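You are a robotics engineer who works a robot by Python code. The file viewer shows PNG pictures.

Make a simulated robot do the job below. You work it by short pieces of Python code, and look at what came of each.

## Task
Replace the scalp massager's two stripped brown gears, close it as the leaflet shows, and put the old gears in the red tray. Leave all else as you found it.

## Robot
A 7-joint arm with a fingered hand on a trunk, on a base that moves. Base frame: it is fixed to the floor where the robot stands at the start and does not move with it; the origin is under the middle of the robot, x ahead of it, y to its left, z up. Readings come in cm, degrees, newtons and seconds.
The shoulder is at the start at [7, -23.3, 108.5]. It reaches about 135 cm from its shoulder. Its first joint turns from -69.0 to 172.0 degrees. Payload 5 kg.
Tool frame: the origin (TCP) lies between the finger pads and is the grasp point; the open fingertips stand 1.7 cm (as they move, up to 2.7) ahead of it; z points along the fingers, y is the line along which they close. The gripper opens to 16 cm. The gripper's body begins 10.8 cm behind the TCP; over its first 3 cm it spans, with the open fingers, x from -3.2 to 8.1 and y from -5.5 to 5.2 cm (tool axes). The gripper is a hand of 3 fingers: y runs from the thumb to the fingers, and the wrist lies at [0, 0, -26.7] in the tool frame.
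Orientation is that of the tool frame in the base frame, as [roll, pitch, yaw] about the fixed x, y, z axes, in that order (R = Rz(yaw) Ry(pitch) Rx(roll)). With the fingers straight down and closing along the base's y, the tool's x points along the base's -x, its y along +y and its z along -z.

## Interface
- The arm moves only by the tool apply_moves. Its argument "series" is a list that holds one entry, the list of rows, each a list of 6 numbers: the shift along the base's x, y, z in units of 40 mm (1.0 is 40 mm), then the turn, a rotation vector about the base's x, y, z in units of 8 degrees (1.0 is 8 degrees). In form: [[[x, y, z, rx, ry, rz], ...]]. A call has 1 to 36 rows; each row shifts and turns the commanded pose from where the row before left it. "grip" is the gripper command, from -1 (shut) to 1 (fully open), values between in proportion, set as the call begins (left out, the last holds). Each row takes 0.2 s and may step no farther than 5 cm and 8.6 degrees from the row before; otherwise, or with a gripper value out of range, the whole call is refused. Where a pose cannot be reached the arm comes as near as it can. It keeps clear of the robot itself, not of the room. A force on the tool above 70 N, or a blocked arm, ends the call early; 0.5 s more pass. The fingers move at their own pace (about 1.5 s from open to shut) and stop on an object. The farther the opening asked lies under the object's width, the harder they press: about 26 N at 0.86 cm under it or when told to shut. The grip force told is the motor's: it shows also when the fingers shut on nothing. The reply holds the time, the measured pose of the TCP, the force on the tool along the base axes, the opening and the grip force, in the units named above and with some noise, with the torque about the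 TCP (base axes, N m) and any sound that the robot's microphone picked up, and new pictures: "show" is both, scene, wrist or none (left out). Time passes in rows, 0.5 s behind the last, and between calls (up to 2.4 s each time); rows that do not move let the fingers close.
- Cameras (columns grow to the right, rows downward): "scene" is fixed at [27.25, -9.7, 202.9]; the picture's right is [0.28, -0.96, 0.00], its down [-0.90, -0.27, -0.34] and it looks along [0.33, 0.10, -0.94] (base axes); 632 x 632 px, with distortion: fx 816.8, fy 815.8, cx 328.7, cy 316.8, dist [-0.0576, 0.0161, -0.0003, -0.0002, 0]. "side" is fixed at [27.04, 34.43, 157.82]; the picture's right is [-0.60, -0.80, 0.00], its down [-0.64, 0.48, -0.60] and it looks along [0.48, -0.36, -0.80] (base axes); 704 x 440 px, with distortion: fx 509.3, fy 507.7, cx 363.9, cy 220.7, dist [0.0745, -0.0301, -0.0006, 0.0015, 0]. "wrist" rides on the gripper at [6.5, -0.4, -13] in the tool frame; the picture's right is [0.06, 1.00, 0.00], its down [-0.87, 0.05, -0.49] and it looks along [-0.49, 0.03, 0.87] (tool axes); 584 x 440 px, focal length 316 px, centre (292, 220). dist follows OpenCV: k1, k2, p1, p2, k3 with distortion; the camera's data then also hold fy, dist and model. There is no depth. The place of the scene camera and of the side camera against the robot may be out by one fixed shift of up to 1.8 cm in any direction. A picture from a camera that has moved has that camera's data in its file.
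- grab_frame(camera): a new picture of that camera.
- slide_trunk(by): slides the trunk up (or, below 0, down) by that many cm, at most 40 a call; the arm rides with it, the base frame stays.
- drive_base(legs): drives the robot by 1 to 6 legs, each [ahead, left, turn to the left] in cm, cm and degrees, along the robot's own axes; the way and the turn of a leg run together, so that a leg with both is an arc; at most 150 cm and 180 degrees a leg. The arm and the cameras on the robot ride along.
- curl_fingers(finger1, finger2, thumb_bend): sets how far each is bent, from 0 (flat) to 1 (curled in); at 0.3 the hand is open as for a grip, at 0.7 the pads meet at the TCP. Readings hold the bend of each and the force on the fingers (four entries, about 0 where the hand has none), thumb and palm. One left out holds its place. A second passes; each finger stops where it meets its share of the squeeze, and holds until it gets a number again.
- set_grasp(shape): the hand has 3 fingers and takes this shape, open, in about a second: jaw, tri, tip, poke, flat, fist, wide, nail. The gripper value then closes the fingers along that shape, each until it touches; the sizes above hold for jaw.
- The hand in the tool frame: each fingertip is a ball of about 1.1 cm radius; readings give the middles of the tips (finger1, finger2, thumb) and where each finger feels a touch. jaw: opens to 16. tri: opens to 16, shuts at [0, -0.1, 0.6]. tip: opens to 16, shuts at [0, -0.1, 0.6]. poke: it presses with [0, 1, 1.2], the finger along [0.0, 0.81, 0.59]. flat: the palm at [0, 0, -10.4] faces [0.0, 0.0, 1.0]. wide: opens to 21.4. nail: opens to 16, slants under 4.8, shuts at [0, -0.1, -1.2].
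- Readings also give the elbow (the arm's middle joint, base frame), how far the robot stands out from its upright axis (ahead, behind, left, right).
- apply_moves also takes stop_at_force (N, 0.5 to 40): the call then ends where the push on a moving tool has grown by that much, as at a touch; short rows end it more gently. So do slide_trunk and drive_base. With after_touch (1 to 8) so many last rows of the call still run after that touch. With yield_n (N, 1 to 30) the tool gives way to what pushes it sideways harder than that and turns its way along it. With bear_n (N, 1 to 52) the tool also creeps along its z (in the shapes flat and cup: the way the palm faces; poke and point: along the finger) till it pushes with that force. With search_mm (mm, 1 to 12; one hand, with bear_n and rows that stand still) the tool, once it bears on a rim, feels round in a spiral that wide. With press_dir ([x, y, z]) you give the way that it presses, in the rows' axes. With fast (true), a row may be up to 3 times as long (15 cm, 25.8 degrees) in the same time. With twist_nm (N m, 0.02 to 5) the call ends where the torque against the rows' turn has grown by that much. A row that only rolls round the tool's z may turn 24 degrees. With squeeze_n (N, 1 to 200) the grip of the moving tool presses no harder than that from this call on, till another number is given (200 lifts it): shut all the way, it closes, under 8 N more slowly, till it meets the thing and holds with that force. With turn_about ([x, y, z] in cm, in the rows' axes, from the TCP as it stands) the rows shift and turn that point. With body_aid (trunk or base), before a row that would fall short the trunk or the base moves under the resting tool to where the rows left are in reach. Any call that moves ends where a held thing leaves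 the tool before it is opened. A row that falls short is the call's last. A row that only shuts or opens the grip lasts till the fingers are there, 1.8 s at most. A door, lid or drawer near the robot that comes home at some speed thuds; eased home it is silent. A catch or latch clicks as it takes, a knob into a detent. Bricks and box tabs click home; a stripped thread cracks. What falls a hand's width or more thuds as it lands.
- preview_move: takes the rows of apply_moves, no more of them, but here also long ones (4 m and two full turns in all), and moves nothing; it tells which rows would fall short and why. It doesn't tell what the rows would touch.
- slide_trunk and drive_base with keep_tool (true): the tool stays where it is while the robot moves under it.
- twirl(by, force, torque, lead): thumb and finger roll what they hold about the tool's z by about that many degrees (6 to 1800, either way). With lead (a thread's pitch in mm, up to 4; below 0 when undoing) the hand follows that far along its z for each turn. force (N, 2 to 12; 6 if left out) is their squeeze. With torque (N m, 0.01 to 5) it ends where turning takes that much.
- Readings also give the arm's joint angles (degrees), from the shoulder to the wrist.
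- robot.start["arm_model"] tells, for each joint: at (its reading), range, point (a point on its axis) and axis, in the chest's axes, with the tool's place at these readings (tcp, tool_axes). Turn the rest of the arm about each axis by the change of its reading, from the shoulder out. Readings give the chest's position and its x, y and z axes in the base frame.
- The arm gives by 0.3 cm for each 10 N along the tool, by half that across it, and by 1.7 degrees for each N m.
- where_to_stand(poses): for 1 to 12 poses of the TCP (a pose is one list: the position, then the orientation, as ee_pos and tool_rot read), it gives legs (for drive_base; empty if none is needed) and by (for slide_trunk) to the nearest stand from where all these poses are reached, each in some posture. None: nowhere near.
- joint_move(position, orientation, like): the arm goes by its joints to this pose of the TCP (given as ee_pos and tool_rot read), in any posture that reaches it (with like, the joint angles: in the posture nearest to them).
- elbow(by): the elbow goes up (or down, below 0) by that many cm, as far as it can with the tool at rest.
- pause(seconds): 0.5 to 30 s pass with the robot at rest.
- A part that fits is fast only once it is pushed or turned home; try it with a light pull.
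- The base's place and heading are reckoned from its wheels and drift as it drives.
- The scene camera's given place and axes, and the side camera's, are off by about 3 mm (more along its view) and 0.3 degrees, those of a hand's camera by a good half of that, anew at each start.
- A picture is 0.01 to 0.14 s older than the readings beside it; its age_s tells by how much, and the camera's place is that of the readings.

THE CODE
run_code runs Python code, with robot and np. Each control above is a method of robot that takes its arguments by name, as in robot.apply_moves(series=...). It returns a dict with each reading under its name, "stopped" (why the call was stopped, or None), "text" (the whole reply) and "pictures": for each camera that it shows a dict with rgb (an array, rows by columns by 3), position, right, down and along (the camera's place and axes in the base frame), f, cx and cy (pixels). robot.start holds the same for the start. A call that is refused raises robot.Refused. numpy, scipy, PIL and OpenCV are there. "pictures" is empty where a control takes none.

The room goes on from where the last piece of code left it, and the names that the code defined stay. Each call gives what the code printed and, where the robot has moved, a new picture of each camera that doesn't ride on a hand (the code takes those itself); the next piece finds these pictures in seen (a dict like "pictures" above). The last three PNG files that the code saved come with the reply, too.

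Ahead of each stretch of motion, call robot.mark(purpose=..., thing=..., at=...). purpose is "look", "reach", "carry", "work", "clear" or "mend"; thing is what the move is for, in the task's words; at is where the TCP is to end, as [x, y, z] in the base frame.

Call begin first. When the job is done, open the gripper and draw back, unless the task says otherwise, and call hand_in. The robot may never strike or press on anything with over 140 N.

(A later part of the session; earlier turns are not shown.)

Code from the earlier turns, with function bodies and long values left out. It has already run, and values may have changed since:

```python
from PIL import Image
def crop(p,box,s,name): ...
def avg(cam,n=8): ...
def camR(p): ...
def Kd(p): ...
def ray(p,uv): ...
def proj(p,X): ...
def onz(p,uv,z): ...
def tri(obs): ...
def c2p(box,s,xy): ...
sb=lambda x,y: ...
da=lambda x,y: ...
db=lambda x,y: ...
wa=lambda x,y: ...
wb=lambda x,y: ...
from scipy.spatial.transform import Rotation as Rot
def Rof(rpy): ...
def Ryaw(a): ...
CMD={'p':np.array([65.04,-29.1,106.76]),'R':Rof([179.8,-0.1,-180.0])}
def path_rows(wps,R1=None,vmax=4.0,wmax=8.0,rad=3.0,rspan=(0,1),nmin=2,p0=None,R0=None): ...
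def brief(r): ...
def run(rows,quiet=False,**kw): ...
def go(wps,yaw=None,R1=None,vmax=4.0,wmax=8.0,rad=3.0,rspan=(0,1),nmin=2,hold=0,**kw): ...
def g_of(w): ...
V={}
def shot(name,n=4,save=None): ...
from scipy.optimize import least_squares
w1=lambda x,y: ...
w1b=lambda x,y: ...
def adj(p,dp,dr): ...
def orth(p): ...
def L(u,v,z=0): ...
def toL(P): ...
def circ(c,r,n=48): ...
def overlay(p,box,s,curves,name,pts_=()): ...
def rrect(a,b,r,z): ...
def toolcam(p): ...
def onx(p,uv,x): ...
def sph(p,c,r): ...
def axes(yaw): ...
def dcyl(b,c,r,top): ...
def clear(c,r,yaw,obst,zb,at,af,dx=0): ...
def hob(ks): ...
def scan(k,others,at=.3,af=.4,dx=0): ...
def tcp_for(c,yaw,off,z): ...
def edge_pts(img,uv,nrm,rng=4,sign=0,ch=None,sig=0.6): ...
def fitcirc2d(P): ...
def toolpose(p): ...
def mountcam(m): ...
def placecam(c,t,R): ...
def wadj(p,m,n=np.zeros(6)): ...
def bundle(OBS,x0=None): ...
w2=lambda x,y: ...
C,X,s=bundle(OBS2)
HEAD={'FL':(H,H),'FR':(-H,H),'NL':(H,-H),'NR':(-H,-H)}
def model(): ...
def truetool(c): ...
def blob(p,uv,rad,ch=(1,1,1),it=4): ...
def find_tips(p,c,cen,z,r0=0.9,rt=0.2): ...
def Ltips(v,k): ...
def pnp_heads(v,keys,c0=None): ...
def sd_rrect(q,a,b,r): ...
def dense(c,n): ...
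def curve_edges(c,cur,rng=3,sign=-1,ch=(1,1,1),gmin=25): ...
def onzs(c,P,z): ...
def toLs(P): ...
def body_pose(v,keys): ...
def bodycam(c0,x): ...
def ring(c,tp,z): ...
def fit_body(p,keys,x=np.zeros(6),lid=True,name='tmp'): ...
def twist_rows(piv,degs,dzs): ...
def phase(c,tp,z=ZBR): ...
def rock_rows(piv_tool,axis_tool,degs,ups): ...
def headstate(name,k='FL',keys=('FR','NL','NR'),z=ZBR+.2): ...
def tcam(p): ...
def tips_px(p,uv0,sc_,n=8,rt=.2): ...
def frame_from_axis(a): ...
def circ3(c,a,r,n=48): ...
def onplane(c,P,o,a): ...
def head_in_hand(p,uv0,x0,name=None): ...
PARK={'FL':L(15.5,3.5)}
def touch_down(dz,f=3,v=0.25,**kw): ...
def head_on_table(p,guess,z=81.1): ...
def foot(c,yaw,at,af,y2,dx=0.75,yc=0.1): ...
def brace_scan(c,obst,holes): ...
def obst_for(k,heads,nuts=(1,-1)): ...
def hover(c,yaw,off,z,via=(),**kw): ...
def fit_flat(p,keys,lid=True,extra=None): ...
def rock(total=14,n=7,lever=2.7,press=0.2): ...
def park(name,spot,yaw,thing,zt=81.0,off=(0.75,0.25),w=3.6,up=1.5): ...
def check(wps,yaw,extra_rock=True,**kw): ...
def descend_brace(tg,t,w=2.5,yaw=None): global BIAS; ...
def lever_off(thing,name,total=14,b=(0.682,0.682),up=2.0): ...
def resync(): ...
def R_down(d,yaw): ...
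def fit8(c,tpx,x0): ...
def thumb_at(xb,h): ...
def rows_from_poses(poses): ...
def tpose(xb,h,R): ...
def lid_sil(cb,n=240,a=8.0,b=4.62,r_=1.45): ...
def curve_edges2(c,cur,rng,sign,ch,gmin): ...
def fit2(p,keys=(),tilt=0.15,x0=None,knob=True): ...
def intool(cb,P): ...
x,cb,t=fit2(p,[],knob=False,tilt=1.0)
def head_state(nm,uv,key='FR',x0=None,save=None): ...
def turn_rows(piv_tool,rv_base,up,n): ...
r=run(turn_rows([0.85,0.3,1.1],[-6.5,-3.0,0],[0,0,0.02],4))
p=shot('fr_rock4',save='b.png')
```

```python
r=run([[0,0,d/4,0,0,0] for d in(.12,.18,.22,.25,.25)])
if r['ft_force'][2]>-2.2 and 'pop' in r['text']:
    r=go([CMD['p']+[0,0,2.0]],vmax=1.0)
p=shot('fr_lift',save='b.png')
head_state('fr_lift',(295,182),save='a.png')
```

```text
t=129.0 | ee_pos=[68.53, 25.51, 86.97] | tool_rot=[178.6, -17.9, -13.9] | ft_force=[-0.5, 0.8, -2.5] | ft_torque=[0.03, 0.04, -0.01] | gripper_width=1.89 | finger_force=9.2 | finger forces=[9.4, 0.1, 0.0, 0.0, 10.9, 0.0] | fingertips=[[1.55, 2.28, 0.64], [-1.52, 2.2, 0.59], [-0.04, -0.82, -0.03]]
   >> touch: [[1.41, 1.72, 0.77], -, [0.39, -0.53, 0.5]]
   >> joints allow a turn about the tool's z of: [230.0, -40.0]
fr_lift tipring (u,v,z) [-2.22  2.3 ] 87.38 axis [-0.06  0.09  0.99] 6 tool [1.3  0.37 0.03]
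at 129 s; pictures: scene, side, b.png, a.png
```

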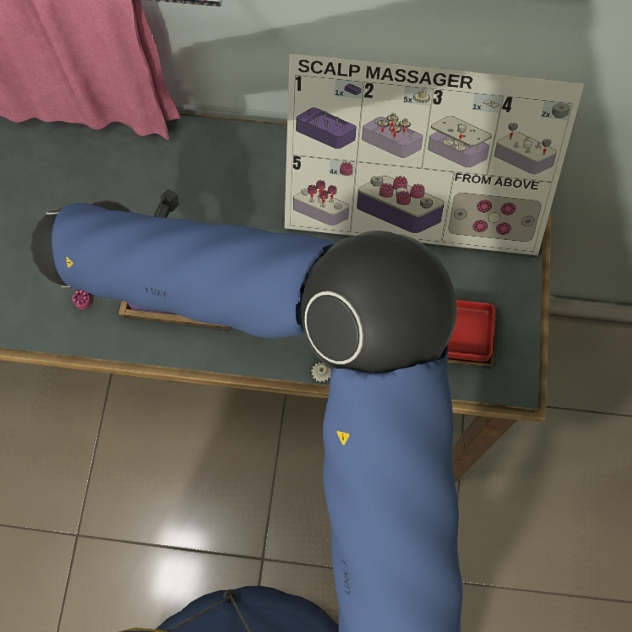

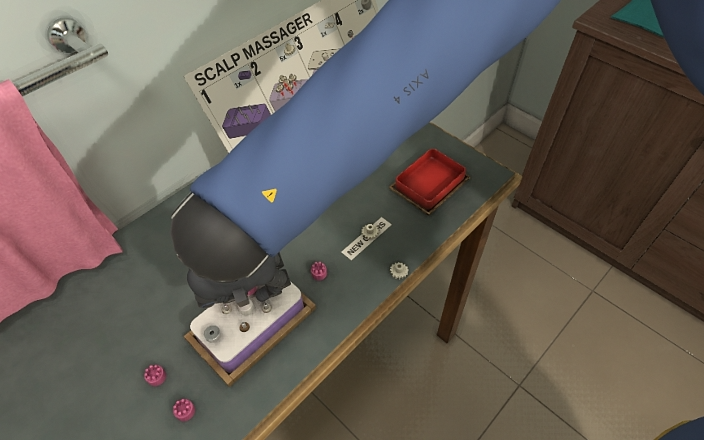

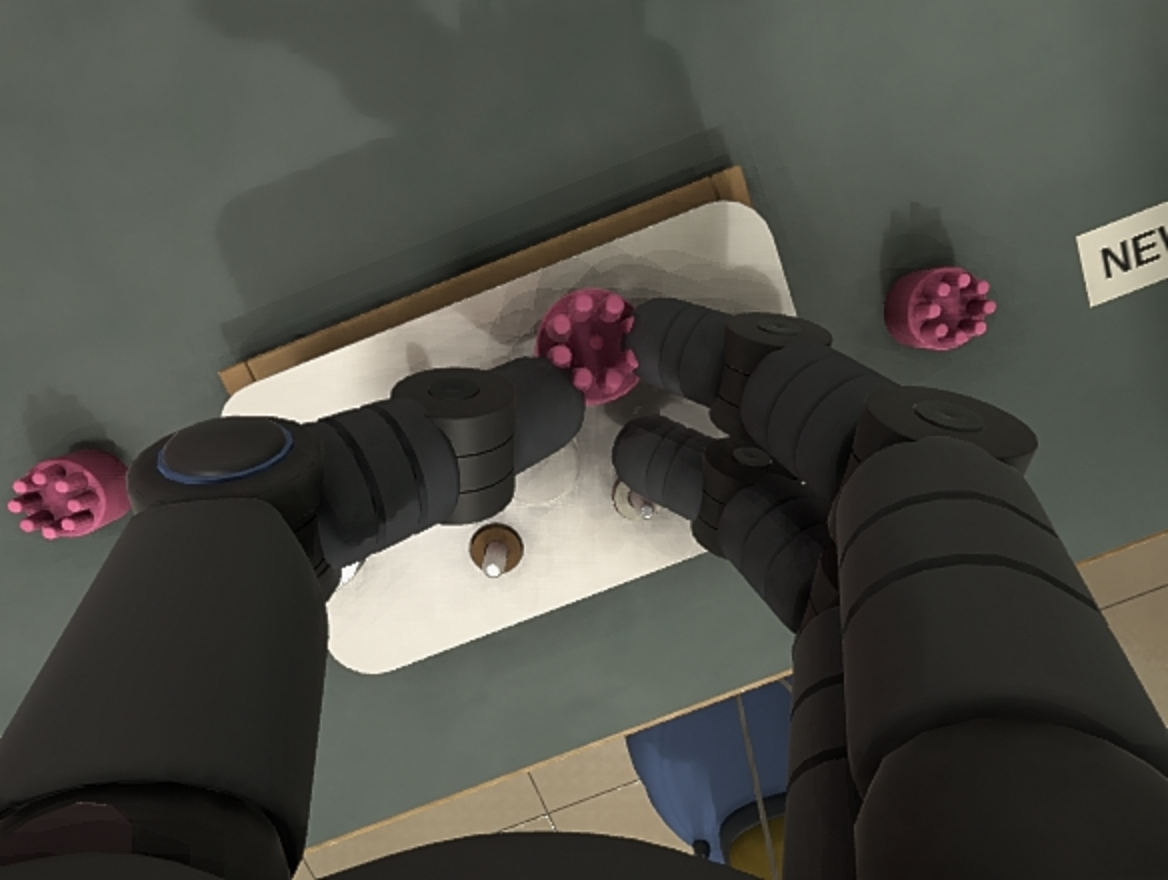

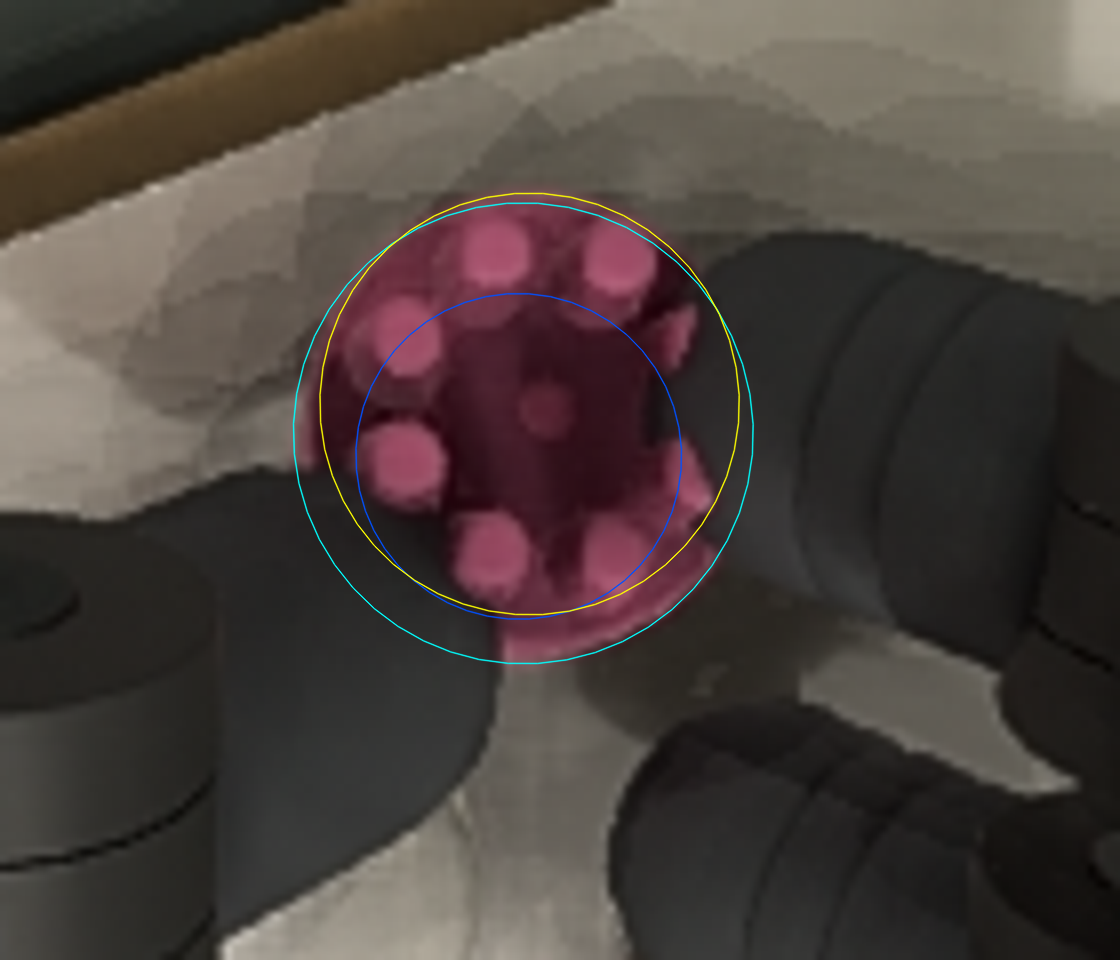

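```python
for nm in ['fr_rock4','fr_lift']:
    x,cb,t=fit2(V[nm],[],knob=False,tilt=3.0); print(nm,np.round(x,2))
s=avg('side',6)
Image.fromarray(s['rgb'][250:400,170:340]).resize((1190,1050),Image.BICUBIC).save('b.png')
for nm in ['fr_now','fr_rock4','fr_lift']:
    p=V[nm]; print(nm, [np.round(t,1) for t in tips_px(p,{'fr_now':(285,188),'fr_rock4':(297,182),'fr_lift':(297,172)}[nm],23.)])
```

```text
fr_rock4 [-0.14 -0.08  0.07 -0.01  0.07  0.13]
fr_lift [-0.06 -0.09 -0.07  0.07  0.1   0.19]
fr_now [array([274.6, 209.5]), array([289.8, 211.2]), array([301.9, 202.7]), array([264.9, 199.1]), array([304.3, 188. ]), array([266.2, 184.2]), array([295.1, 176.2]), array([278.1, 174.6])]
fr_rock4 [array([280.1, 192.8]), array([317.6, 175.2]), array([291.4, 203.9]), array([307.1, 202.6]), array([318.4, 191.1]), array([306.1, 164.2]), array([279., 177.]), array([290. , 165.3])]
fr_lift [array([280.2, 177.1]), array([307. , 151.8]), array([290.9, 188.5]), array([314.2, 180.8]), array([291.6, 151.2]), array([306.5, 189.2]), array([280.3, 161.6]), array([296.6, 197.8])]
at 129 s; pictures: b.png
```

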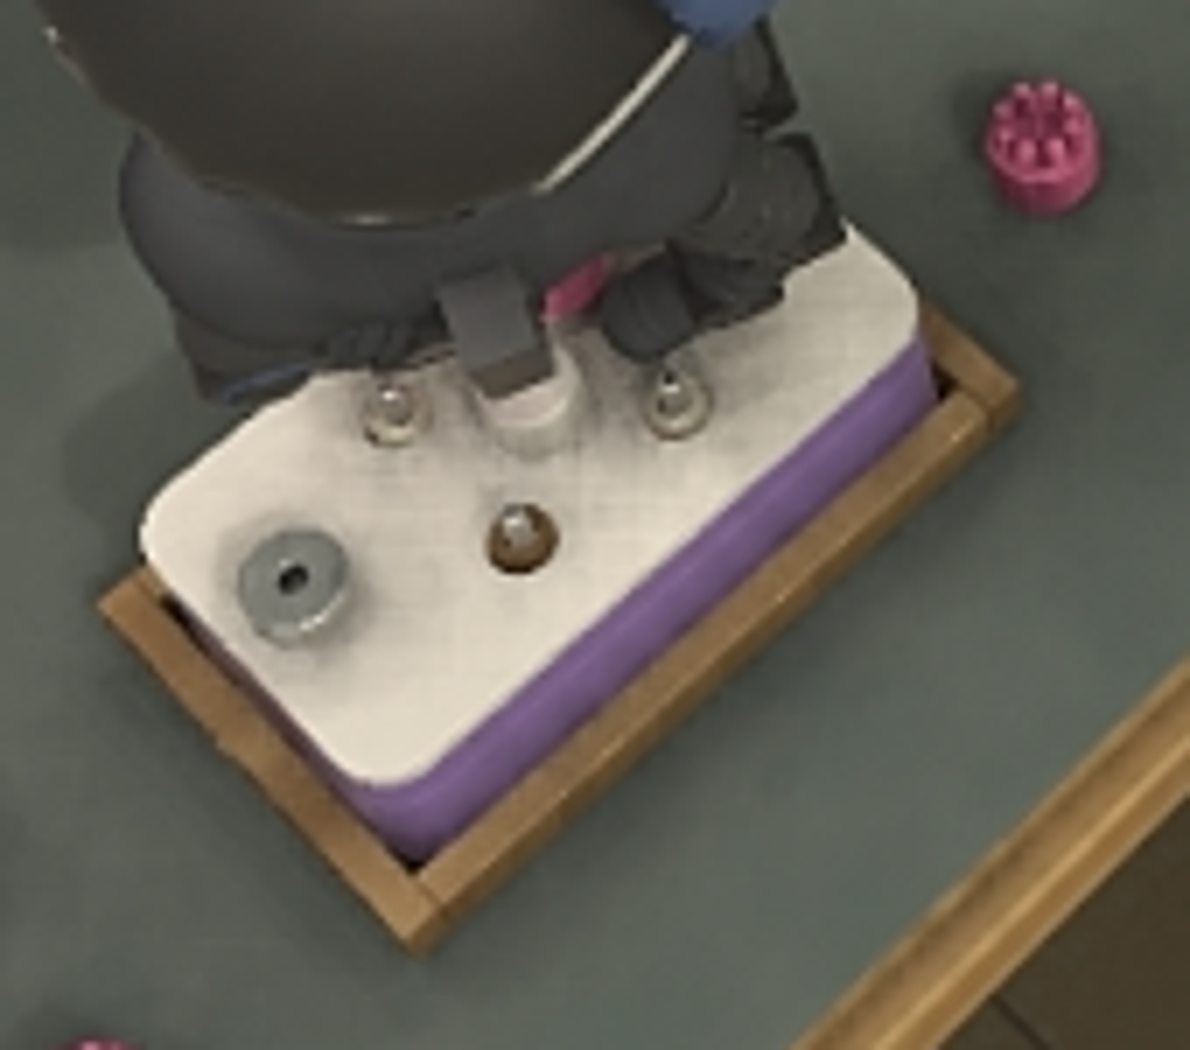

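```python
x,cb,t=fit2(V['fr_lift'],[],knob=False); print(np.round(x,2),t,CMD['p'])
BIAS=t-CMD['p']+[0,0,.07]; print(BIAS)
tg=tcp_for(L(-2.2,2.2),166,(0.05,0.1),87.25)
robot.mark(purpose='mend',thing='far right pink head: grip it anew with three fingers',at=tg.tolist())
rows,_,_=path_rows([tg-BIAS],Ryaw(166),vmax=.5,wmax=5)
print(len(rows))
r=run(np.r_[np.zeros((1,6)),rows],grip=g_of(3.5))
p=shot('fr_re',save='b.png')
head_state('fr_re',(287,200),save='a.png')
```

```text
[-0.07 -0.08 -0.06  0.02  0.01  0.2 ] [68.60294962 25.61936112 86.99652667] [68.55832028 25.10069299 86.99770523]
[0.04462934 0.51866813 0.06882144]
5
t=131.6 | ee_pos=[69.54, 25.03, 87.21] | tool_rot=[179.8, 0.1, -14.2] | ft_force=[-0.5, -0.9, 0.1] | ft_torque=[-0.01, 0.0, 0.0] | gripper_width=3.45 | finger_force=0.0 | finger forces=[0.0, 0.1, 0.0, 0.0, 0.1, 0.0] | fingertips=[[1.44, 2.75, 0.62], [-1.47, 2.8, 0.59], [-0.05, -2.99, 0.46]]
   >> joints allow a turn about the tool's z of: [250.0, -110.0]
fr_re tipring (u,v,z) [-2.35  2.21] 87.35 axis [ 0.04 -0.05  1.  ] 8 tool [ 0.06  0.11 -0.09]
at 132 s; pictures: scene, side, b.png, a.png
```

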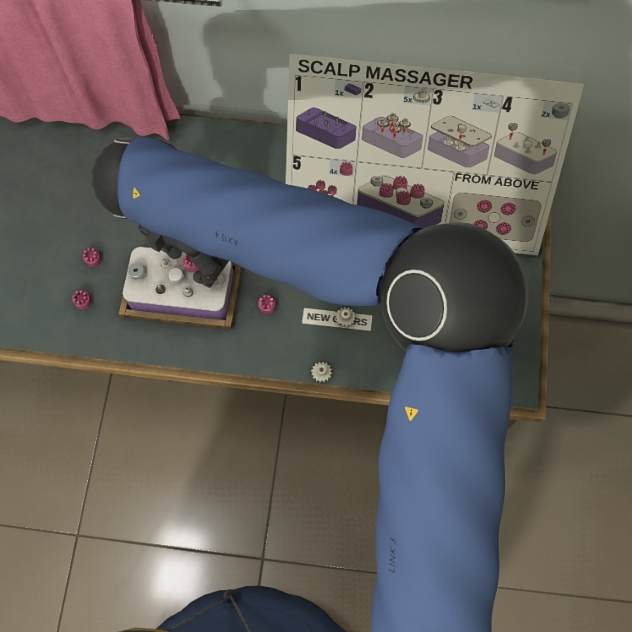

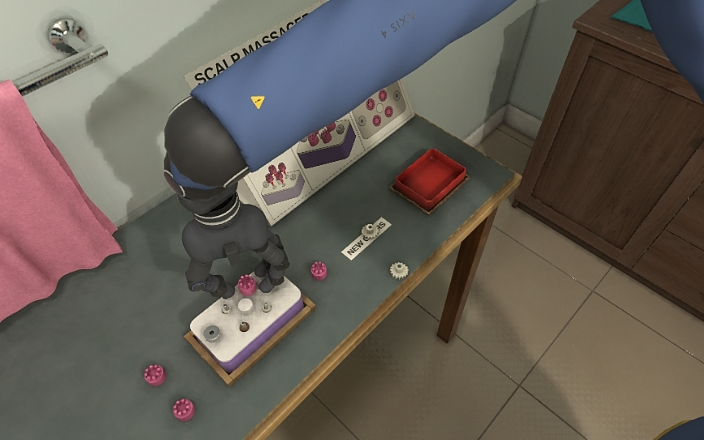

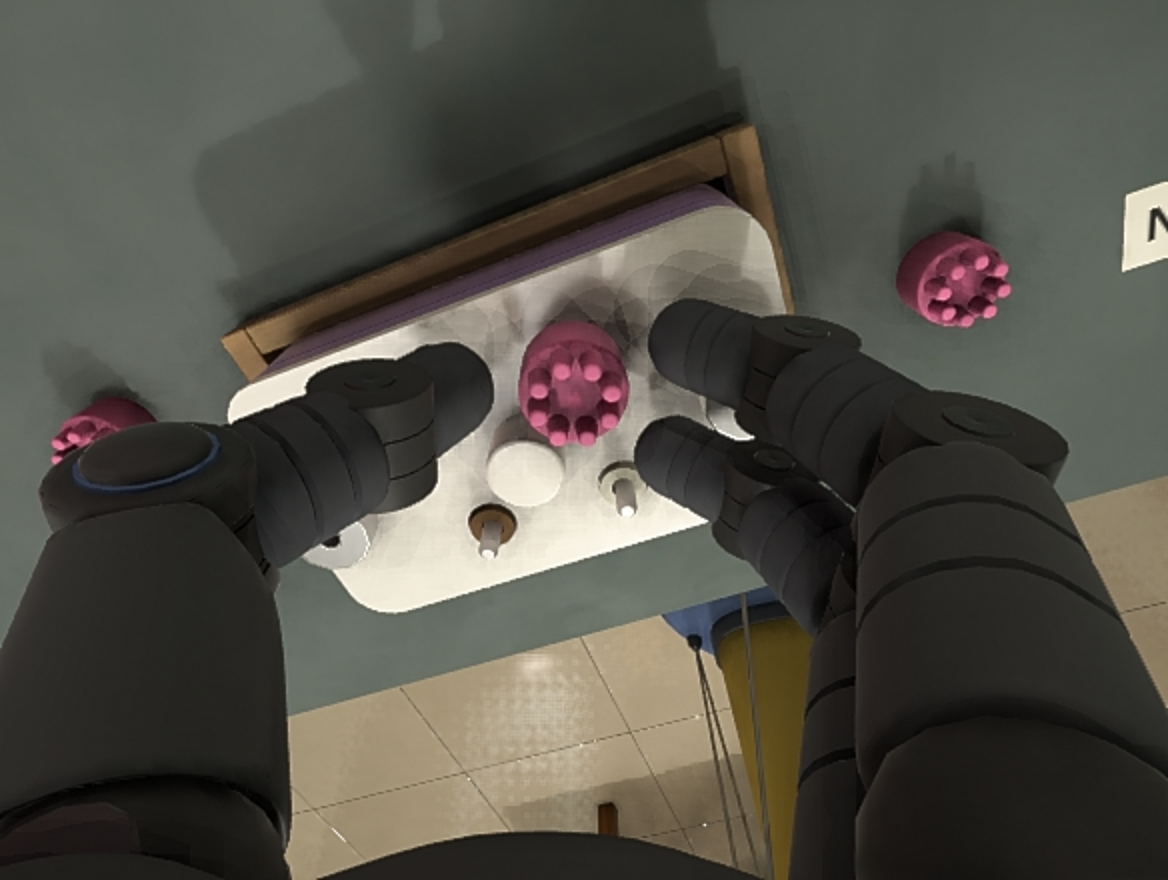

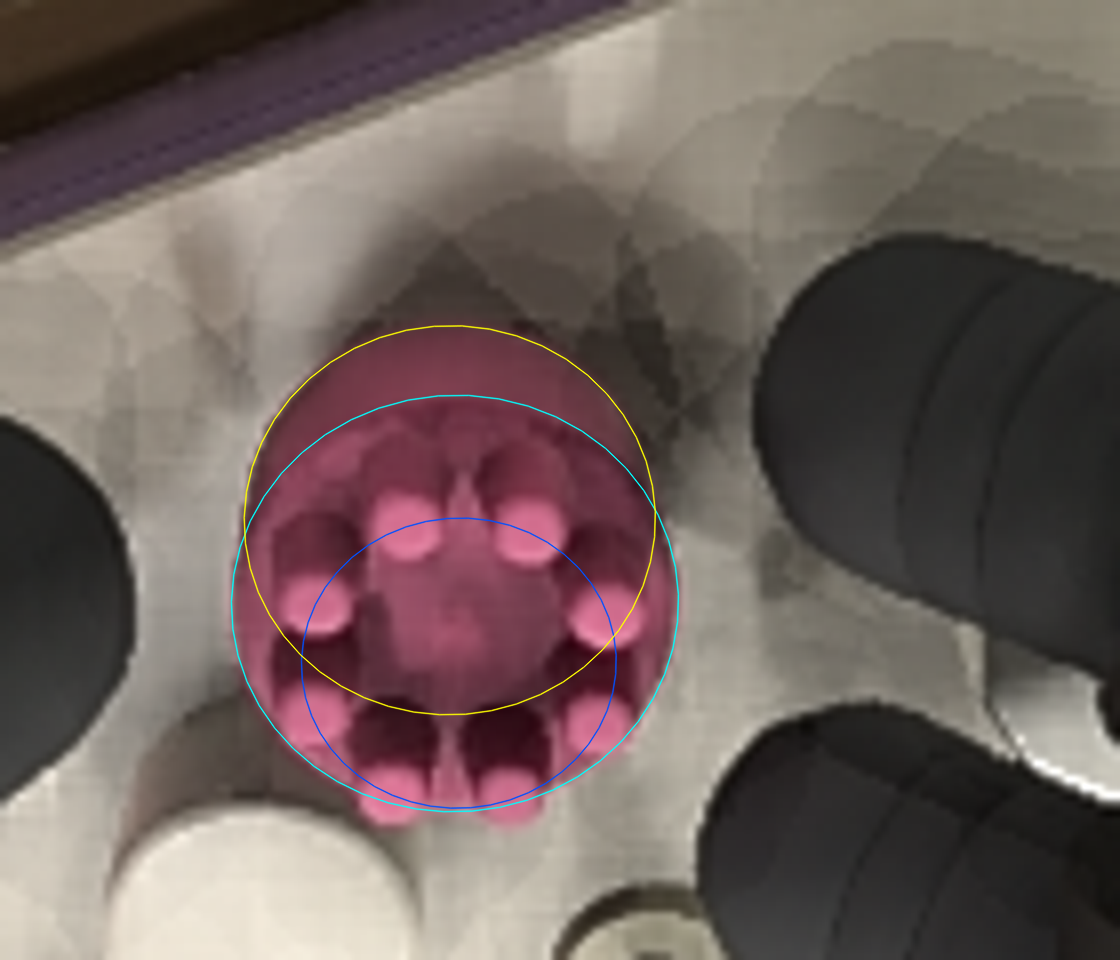

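```python
robot.mark(purpose='work',thing='far right pink head: pull it off its pin',at=(CMD['p']+BIAS+[0,0,2.5]).tolist())
r=run([[0,0,-.1/4,0,0,0],[0,0,-.35/4,0,0,0],[0,0,-.35/4,0,0,0]],grip=g_of(2.55))
r=run([[0]*6],grip=-1,squeeze_n=12)
if np.hypot(*r['ft_force'][:2])<3.5:
    r=run([[0,0,d/4,0,0,0] for d in(.12,.18,.22,.25)])
    if r['ft_force'][2]>-2.0 and 'pop' in r['text']:
        r=go([CMD['p']+[0,0,2.0]],vmax=1.0)
p=shot('fr_3f',save='b.png')
head_state('fr_3f',(287,200),save='a.png')
```

```text
t=132.7 | ee_pos=[69.4, 24.92, 86.51] | tool_rot=[179.8, 0.1, -14.2] | ft_force=[-0.2, 0.6, 0.0] | ft_torque=[0.03, -0.03, 0.01] | gripper_width=2.61 | finger_force=0.1 | finger forces=[0.0, 0.0, 0.0, 0.1, 0.0, 0.0] | fingertips=[[1.48, 2.23, 0.4], [-1.53, 2.18, 0.48], [0.01, -2.32, 0.4]]
   >> joints allow a turn about the tool's z of: [240.0, -110.0]
t=134.2 | ee_pos=[69.51, 24.94, 86.54] | tool_rot=[179.9, 0.0, -14.2] | ft_force=[1.2, 2.2, 0.2] | ft_torque=[0.02, -0.02, 0.02] | gripper_width=1.33 | finger_force=12.3 | finger forces=[5.0, 3.7, 0.1, 0.0, 11.3, 0.0] | fingertips=[[1.51, 1.68, 0.64], [-1.53, 1.56, 0.55], [-0.07, -2.09, 0.49]]
   >> mean force: [0.25, 0.89, 0.12]
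   >> touch: [[0.96, 1.08, 0.63], [-0.97, 1.04, 0.56], [0.02, -1.14, 0.59]]
   >> joints allow a turn about the tool's z of: [240.0, -110.0]
t=135.3 | ee_pos=[69.53, 24.94, 87.24] | tool_rot=[179.9, -0.1, -14.4] | ft_force=[-0.6, -1.1, -0.4] | ft_torque=[0.01, -0.01, 0.02] | gripper_width=1.34 | finger_force=11.8 | finger forces=[5.7, 5.0, 0.1, 0.0, 11.3, 0.1] | fingertips=[[1.51, 1.68, 0.64], [-1.53, 1.56, 0.55], [0.04, -1.85, 0.57]]
   >> touch: [[0.89, 1.11, 0.64], [-0.96, 1.07, 0.58], [0.03, -0.98, 0.63]]
   >> joints allow a turn about the tool's z of: [250.0, -110.0]
   >> heard: pop
t=136.2 | ee_pos=[69.51, 25.01, 89.2] | tool_rot=[179.9, 0.0, -14.4] | ft_force=[-0.2, -0.3, -0.2] | ft_torque=[0.01, 0.01, 0.01] | gripper_width=1.34 | finger_force=11.5 | finger forces=[5.8, 5.0, 0.1, 0.0, 11.3, 0.1] | fingertips=[[1.51, 1.68, 0.64], [-1.53, 1.56, 0.55], [0.04, -1.85, 0.57]]
   >> touch: [[0.87, 1.0, 0.69], [-0.92, 0.92, 0.66], [0.03, -0.97, 0.59]]
   >> joints allow a turn about the tool's z of: [250.0, -110.0]
fr_3f tipring (u,v,z) [-2.03  1.98] 87.56 axis [-0.04  0.11  0.99] 7 tool [-0.3  -0.08  1.6 ]
at 136 s; pictures: scene, side, b.png, a.png
```

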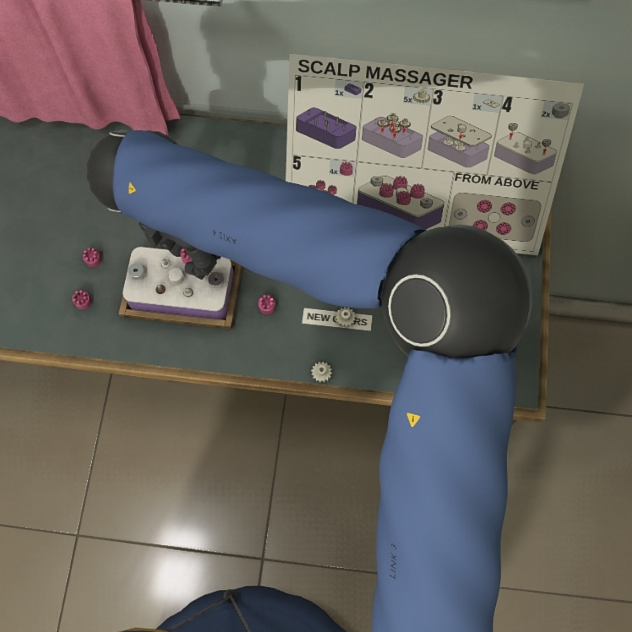

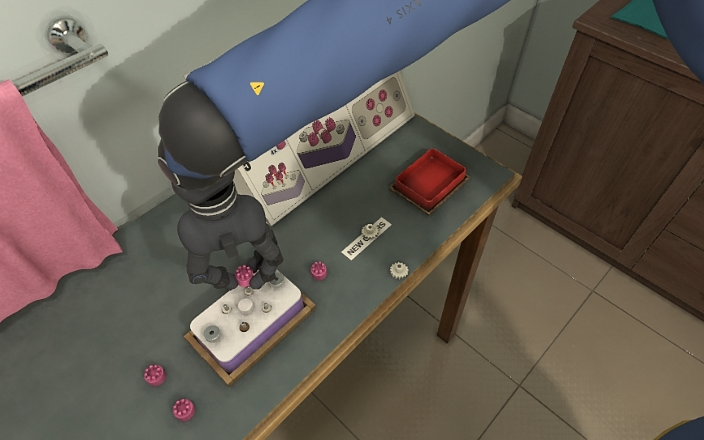

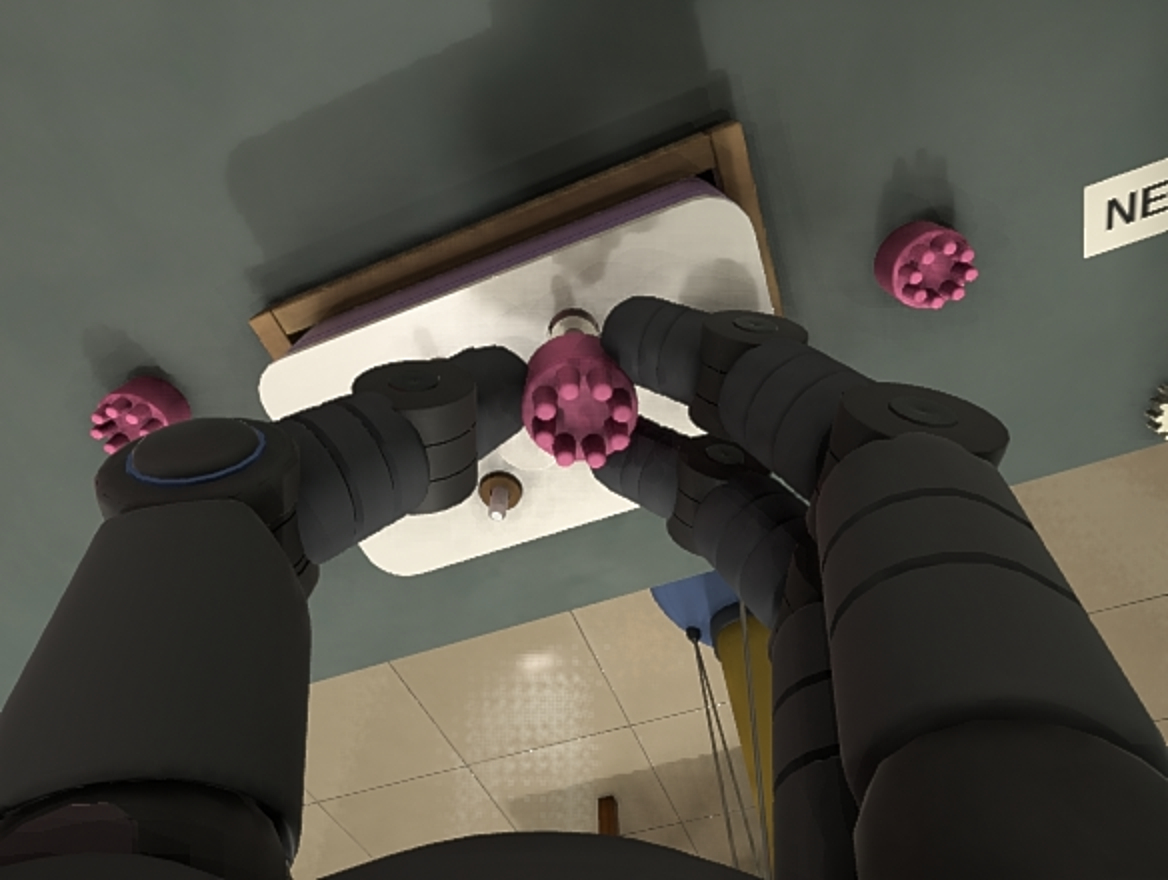

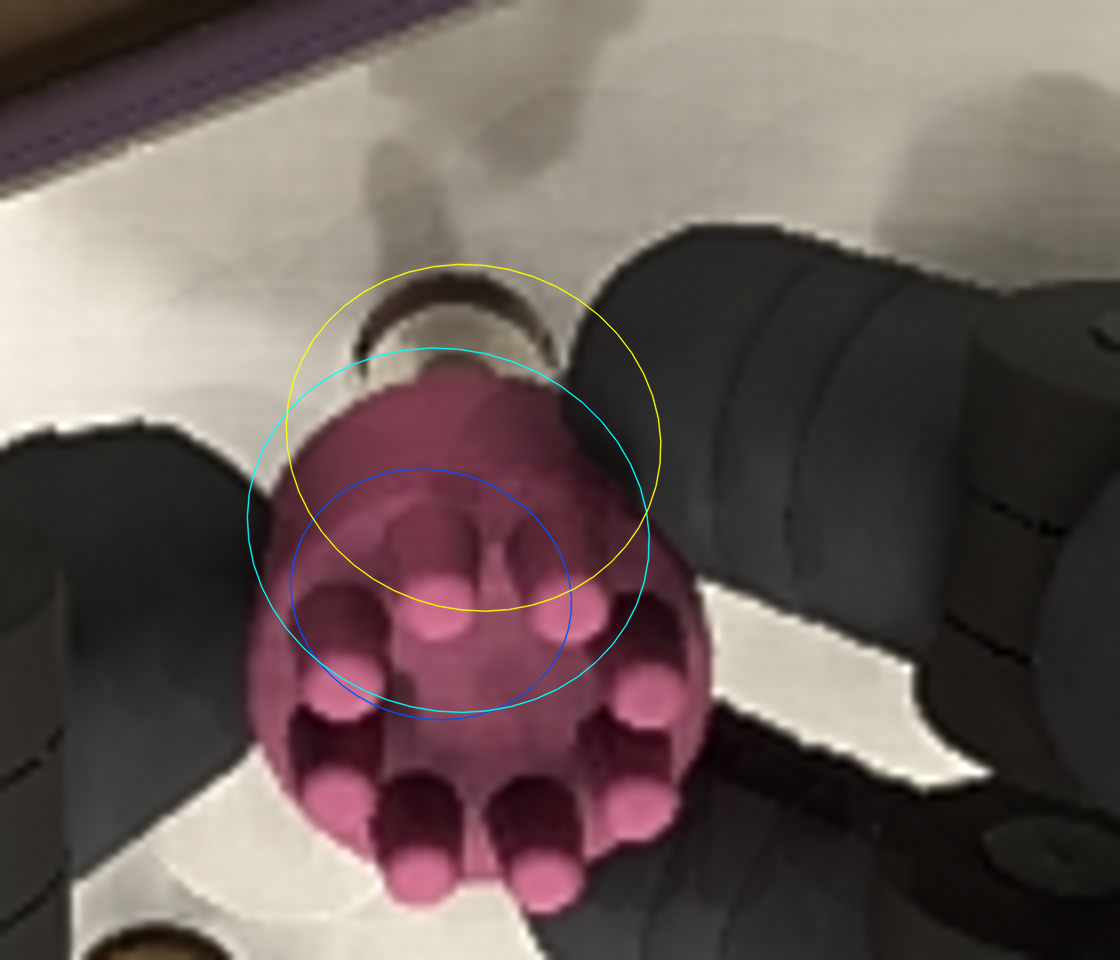

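```python
print(head_in_hand(V['fr_3f'],(290,210),[0,0.25,-0.85,0,0],'a.png'))
print(tri([(C['S'],(290,54.5)),(C['D'],(185,76))]))
print(tri([(C['S'],(284,228)),(C['D'],(272,223))]))
for k,v in PARK.items(): print(k,v,toL(np.r_[v[:2],79]))
print(L(-14,7))
```

```text
(array([ 0.02484164,  0.31890301, -0.99382535]), array([-0.03296128, -0.06288661,  0.99747623]), 8)
(array([ 96.83890469,  16.47382784, 105.4535708 ]), [array([0.11, 0.26]), array([-0.24, -0.14])])
(array([81.75608197, 13.9285486 , 80.41561129]), [array([-0.09, -0.38]), array([0.29, 0.18])])
FL [68.  42.7 79. ] [15.54345637  3.64567056]
NL [60.40698401 41.46312132 79.        ] [15.62365969 -4.04700961]
NR [68.2649148  12.89006427 79.        ] [-13.8724219   -1.19256813]
[76.35855469 14.16577662  0.        ]
at 136 s; pictures: a.png
```

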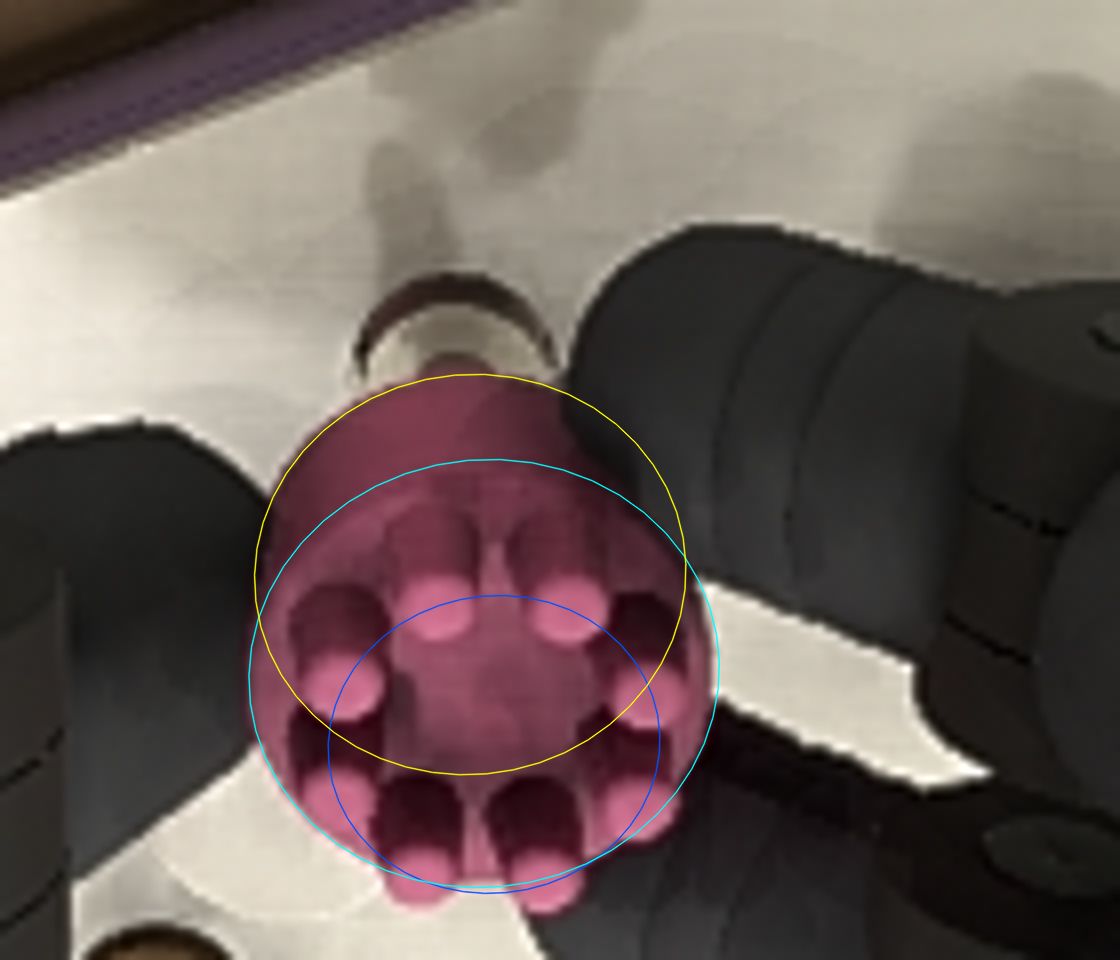

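```python
for k in ['a18','a19','b4','d1','d2','e1','fr_re','fr_3f','b1','c1']:
    p=V[k]; print(k,np.round(np.array(p['r']['ee_pos'])-p['cmd'][0],2))
def chk(rows):
    pv=robot.preview_move(series=[np.array(rows).tolist()])['text']
    assert pv.startswith('every row'),pv
spot=L(-14,6.5); yaw=120
BIAS=np.array([0,.35,.12])
tg=tcp_for(spot,yaw,(0,.25),81.08)
robot.mark(purpose='carry',thing='far right pink head: set it on the table',at=tg.tolist())
d=tg[:2]-BIAS[:2]-CMD['p'][:2]; d/=np.linalg.norm(d)
wps=[np.r_[CMD['p'][:2]+d*2,90.0],np.r_[tg[:2]-BIAS[:2],89.5],tg-BIAS+[0,0,.25]]
rows,_,_=path_rows(wps,Ryaw(yaw),vmax=3,rad=3,rspan=(0.03,.8)); chk(rows); print(len(rows))
r=run(rows)
```

```text
a18 [-0.22  0.36  0.14]
a19 [-0.17  0.32  0.2 ]
b4 [-0.22  0.24  0.1 ]
d1 [-0.12  0.27  0.07]
d2 [-0.02  0.34  0.17]
e1 [-0.03  0.4   0.17]
fr_re [-0.    0.47  0.03]
fr_3f [-0.03  0.45  0.05]
b1 [-0.09  0.16  0.04]
c1 [0.02 0.4  0.1 ]
10
t=138.7 | ee_pos=[76.09, 14.14, 81.38] | tool_rot=[179.8, -0.2, -59.9] | ft_force=[0.1, -0.1, -0.1] | ft_torque=[0.0, 0.0, -0.02] | gripper_width=1.34 | finger_force=12.2 | finger forces=[5.9, 5.1, 0.0, 0.0, 11.3, 0.0] | fingertips=[[1.51, 1.68, 0.64], [-1.53, 1.56, 0.55], [0.04, -1.85, 0.57]]
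   >> touch: [[0.95, 1.12, 0.62], [-1.01, 1.07, 0.62], [0.01, -1.06, 0.58]]
   >> joints allow a turn about the tool's z of: [210.0, -160.0]
at 139 s; pictures: scene, side
```

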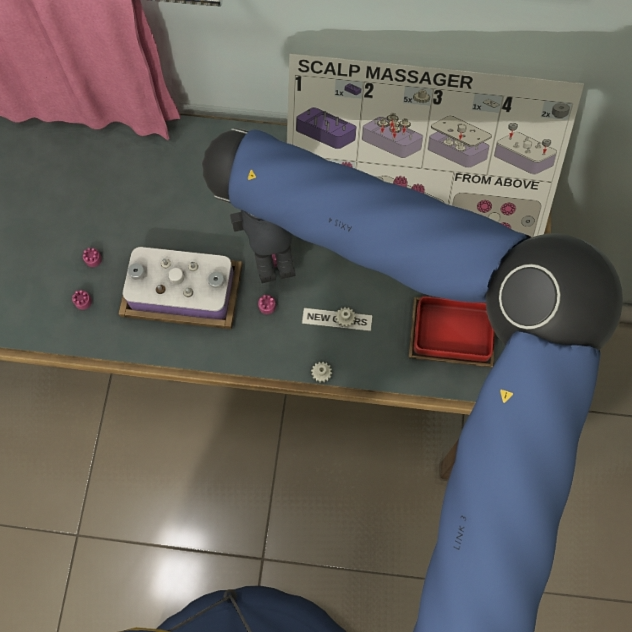

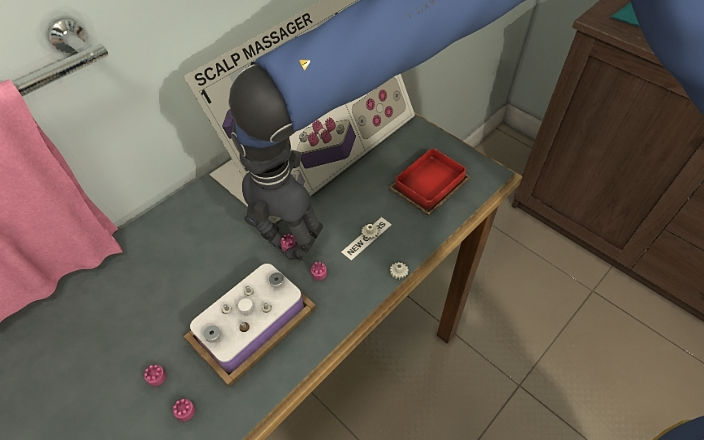

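```python
r=run([[0,0,-.2/4,0,0,0],[0,0,-.13/4,0,0,0]])
robot.mark(purpose='clear',thing='far right pink head',at=(CMD['p']+BIAS+[0,0,3]).tolist())
r=run([[0,0,.02/4,0,0,0],[0,0,.03/4,0,0,0]],grip=g_of(3.1),squeeze_n=200)
p=shot('fr_parked',save='a.png')
NUT={'R':(-6.32,0),'L':(6.32,0)}
BIAS=np.array([0,.42,.1])
tg=tcp_for(L(*NUT['R']),50,(0.75,-0.4),88.6)
robot.mark(purpose='reach',thing='right grey nut',at=(tg-[0,0,2.5]).tolist())
wps=[CMD['p']+[0,0,4.5],np.r_[(CMD['p'][:2]*.6+(tg-BIAS)[:2]*.4),90.3],tg-BIAS+[0,0,1.6],tg-BIAS]
rows,_,_=path_rows(wps,Ryaw(50),vmax=3,rad=2.5,rspan=(0.2,.92)); chk(rows); print(len(rows))
r=run(rows)
p=shot('nR_h',save='b.png')
x,cb,t=fit2(p); print(np.round(x,2),t,np.round(intool(cb,L(-6.32,0,85.52)),2))
```

```text
t=139.4 | ee_pos=[76.06, 14.16, 81.16] | tool_rot=[179.8, -0.2, -59.9] | ft_force=[-1.4, -0.3, 2.0] | ft_torque=[0.02, -0.01, 0.02] | gripper_width=1.38 | finger_force=11.4 | finger forces=[6.6, 5.4, 0.0, 0.0, 14.4, 0.1] | fingertips=[[1.51, 1.68, 0.64], [-1.53, 1.56, 0.55], [0.04, -1.85, 0.57]]
   >> touch: [[0.95, 1.07, 0.59], [-1.0, 0.95, 0.64], [0.02, -1.23, 0.73]]
   >> joints allow a turn about the tool's z of: [210.0, -160.0]
t=141.1 | ee_pos=[76.1, 14.18, 81.0] | tool_rot=[179.8, -0.3, -59.9] | ft_force=[0.8, -0.1, 0.1] | ft_torque=[0.01, 0.0, 0.0] | gripper_width=2.82 | finger_force=0.1 | finger forces=[1.4, 1.6, 0.1, 0.0, 2.8, 0.1] | fingertips=[[1.43, 2.01, 0.43], [-1.49, 1.89, 0.4], [0.03, -2.1, 0.24]]
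   >> touch: [[0.96, 1.32, 0.38], [-0.88, 1.22, 0.38], [-0.17, -1.07, 0.34]]
   >> joints allow a turn about the tool's z of: [210.0, -160.0]
17
t=144.9 | ee_pos=[68.32, 21.27, 88.67] | tool_rot=[179.7, -0.2, -130.1] | ft_force=[-1.2, -0.8, 0.1] | ft_torque=[-0.02, -0.01, 0.0] | gripper_width=3.01 | finger_force=0.1 | finger forces=[0.0, 0.0, 0.1, 0.0, 0.0, 0.1] | fingertips=[[1.46, 2.68, 0.67], [-1.49, 2.73, 0.75], [0.01, -2.82, 0.45]]
   >> joints allow a turn about the tool's z of: [130.0, -230.0]
[ 0.06 -0.05  0.08 -0.23 -0.03 -0.06] [68.28213624 21.34210337 88.54023154] [ 0.7  -0.44  3.02]
at 145 s; pictures: scene, side, a.png, b.png
```

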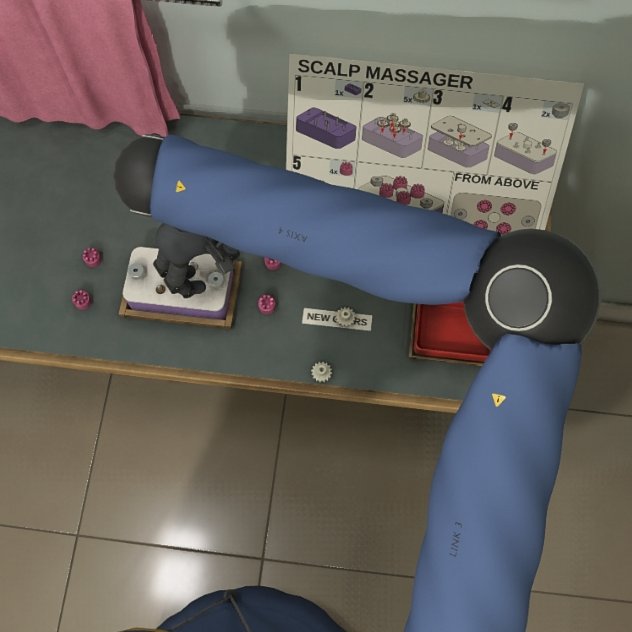

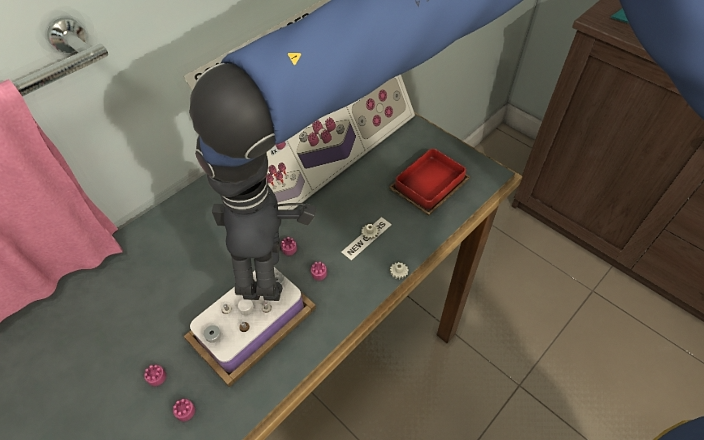

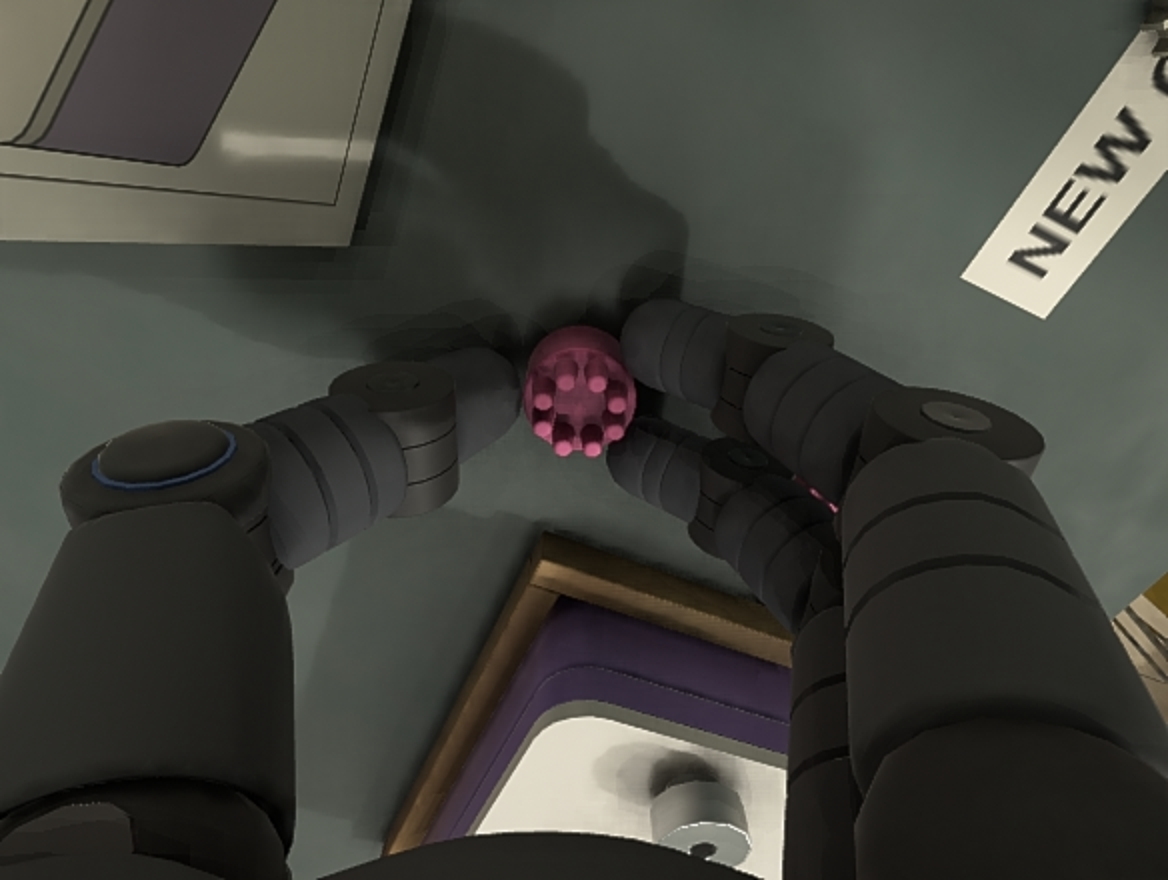

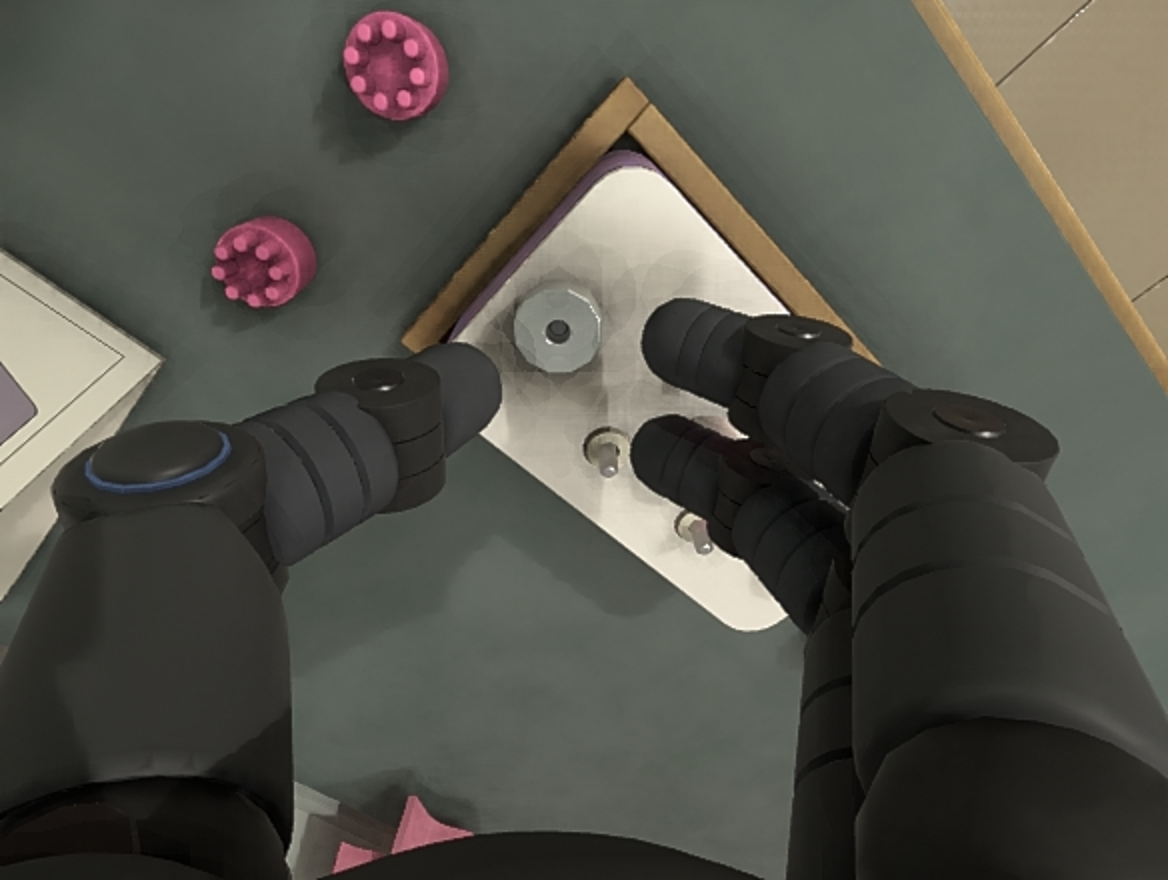

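```python
p=V['nR_h']; x,cb,t=fit2(p)
overlay(cb,(230,120,330,200),12,[(circ(L(-6.32,0,85.52),1.18),1),(circ(L(-6.32,0,84.3),1.18),2)],'a.png')
E=curve_edges(cb,circ(L(-6.32,0,85.52),1.18)[:-1],rng=4,gmin=10); P=toLs(onzs(cb,E,85.52)); print(len(P))
f=least_squares(lambda q:np.linalg.norm(P[:,:2]-q[:2],axis=1)-q[2],[-6.32,0,1.18],loss='cauchy',f_scale=.03).x; print(f)
```

```text
48
[-6.30803361 -0.01648857  1.16834096]
at 145 s; pictures: a.png
```

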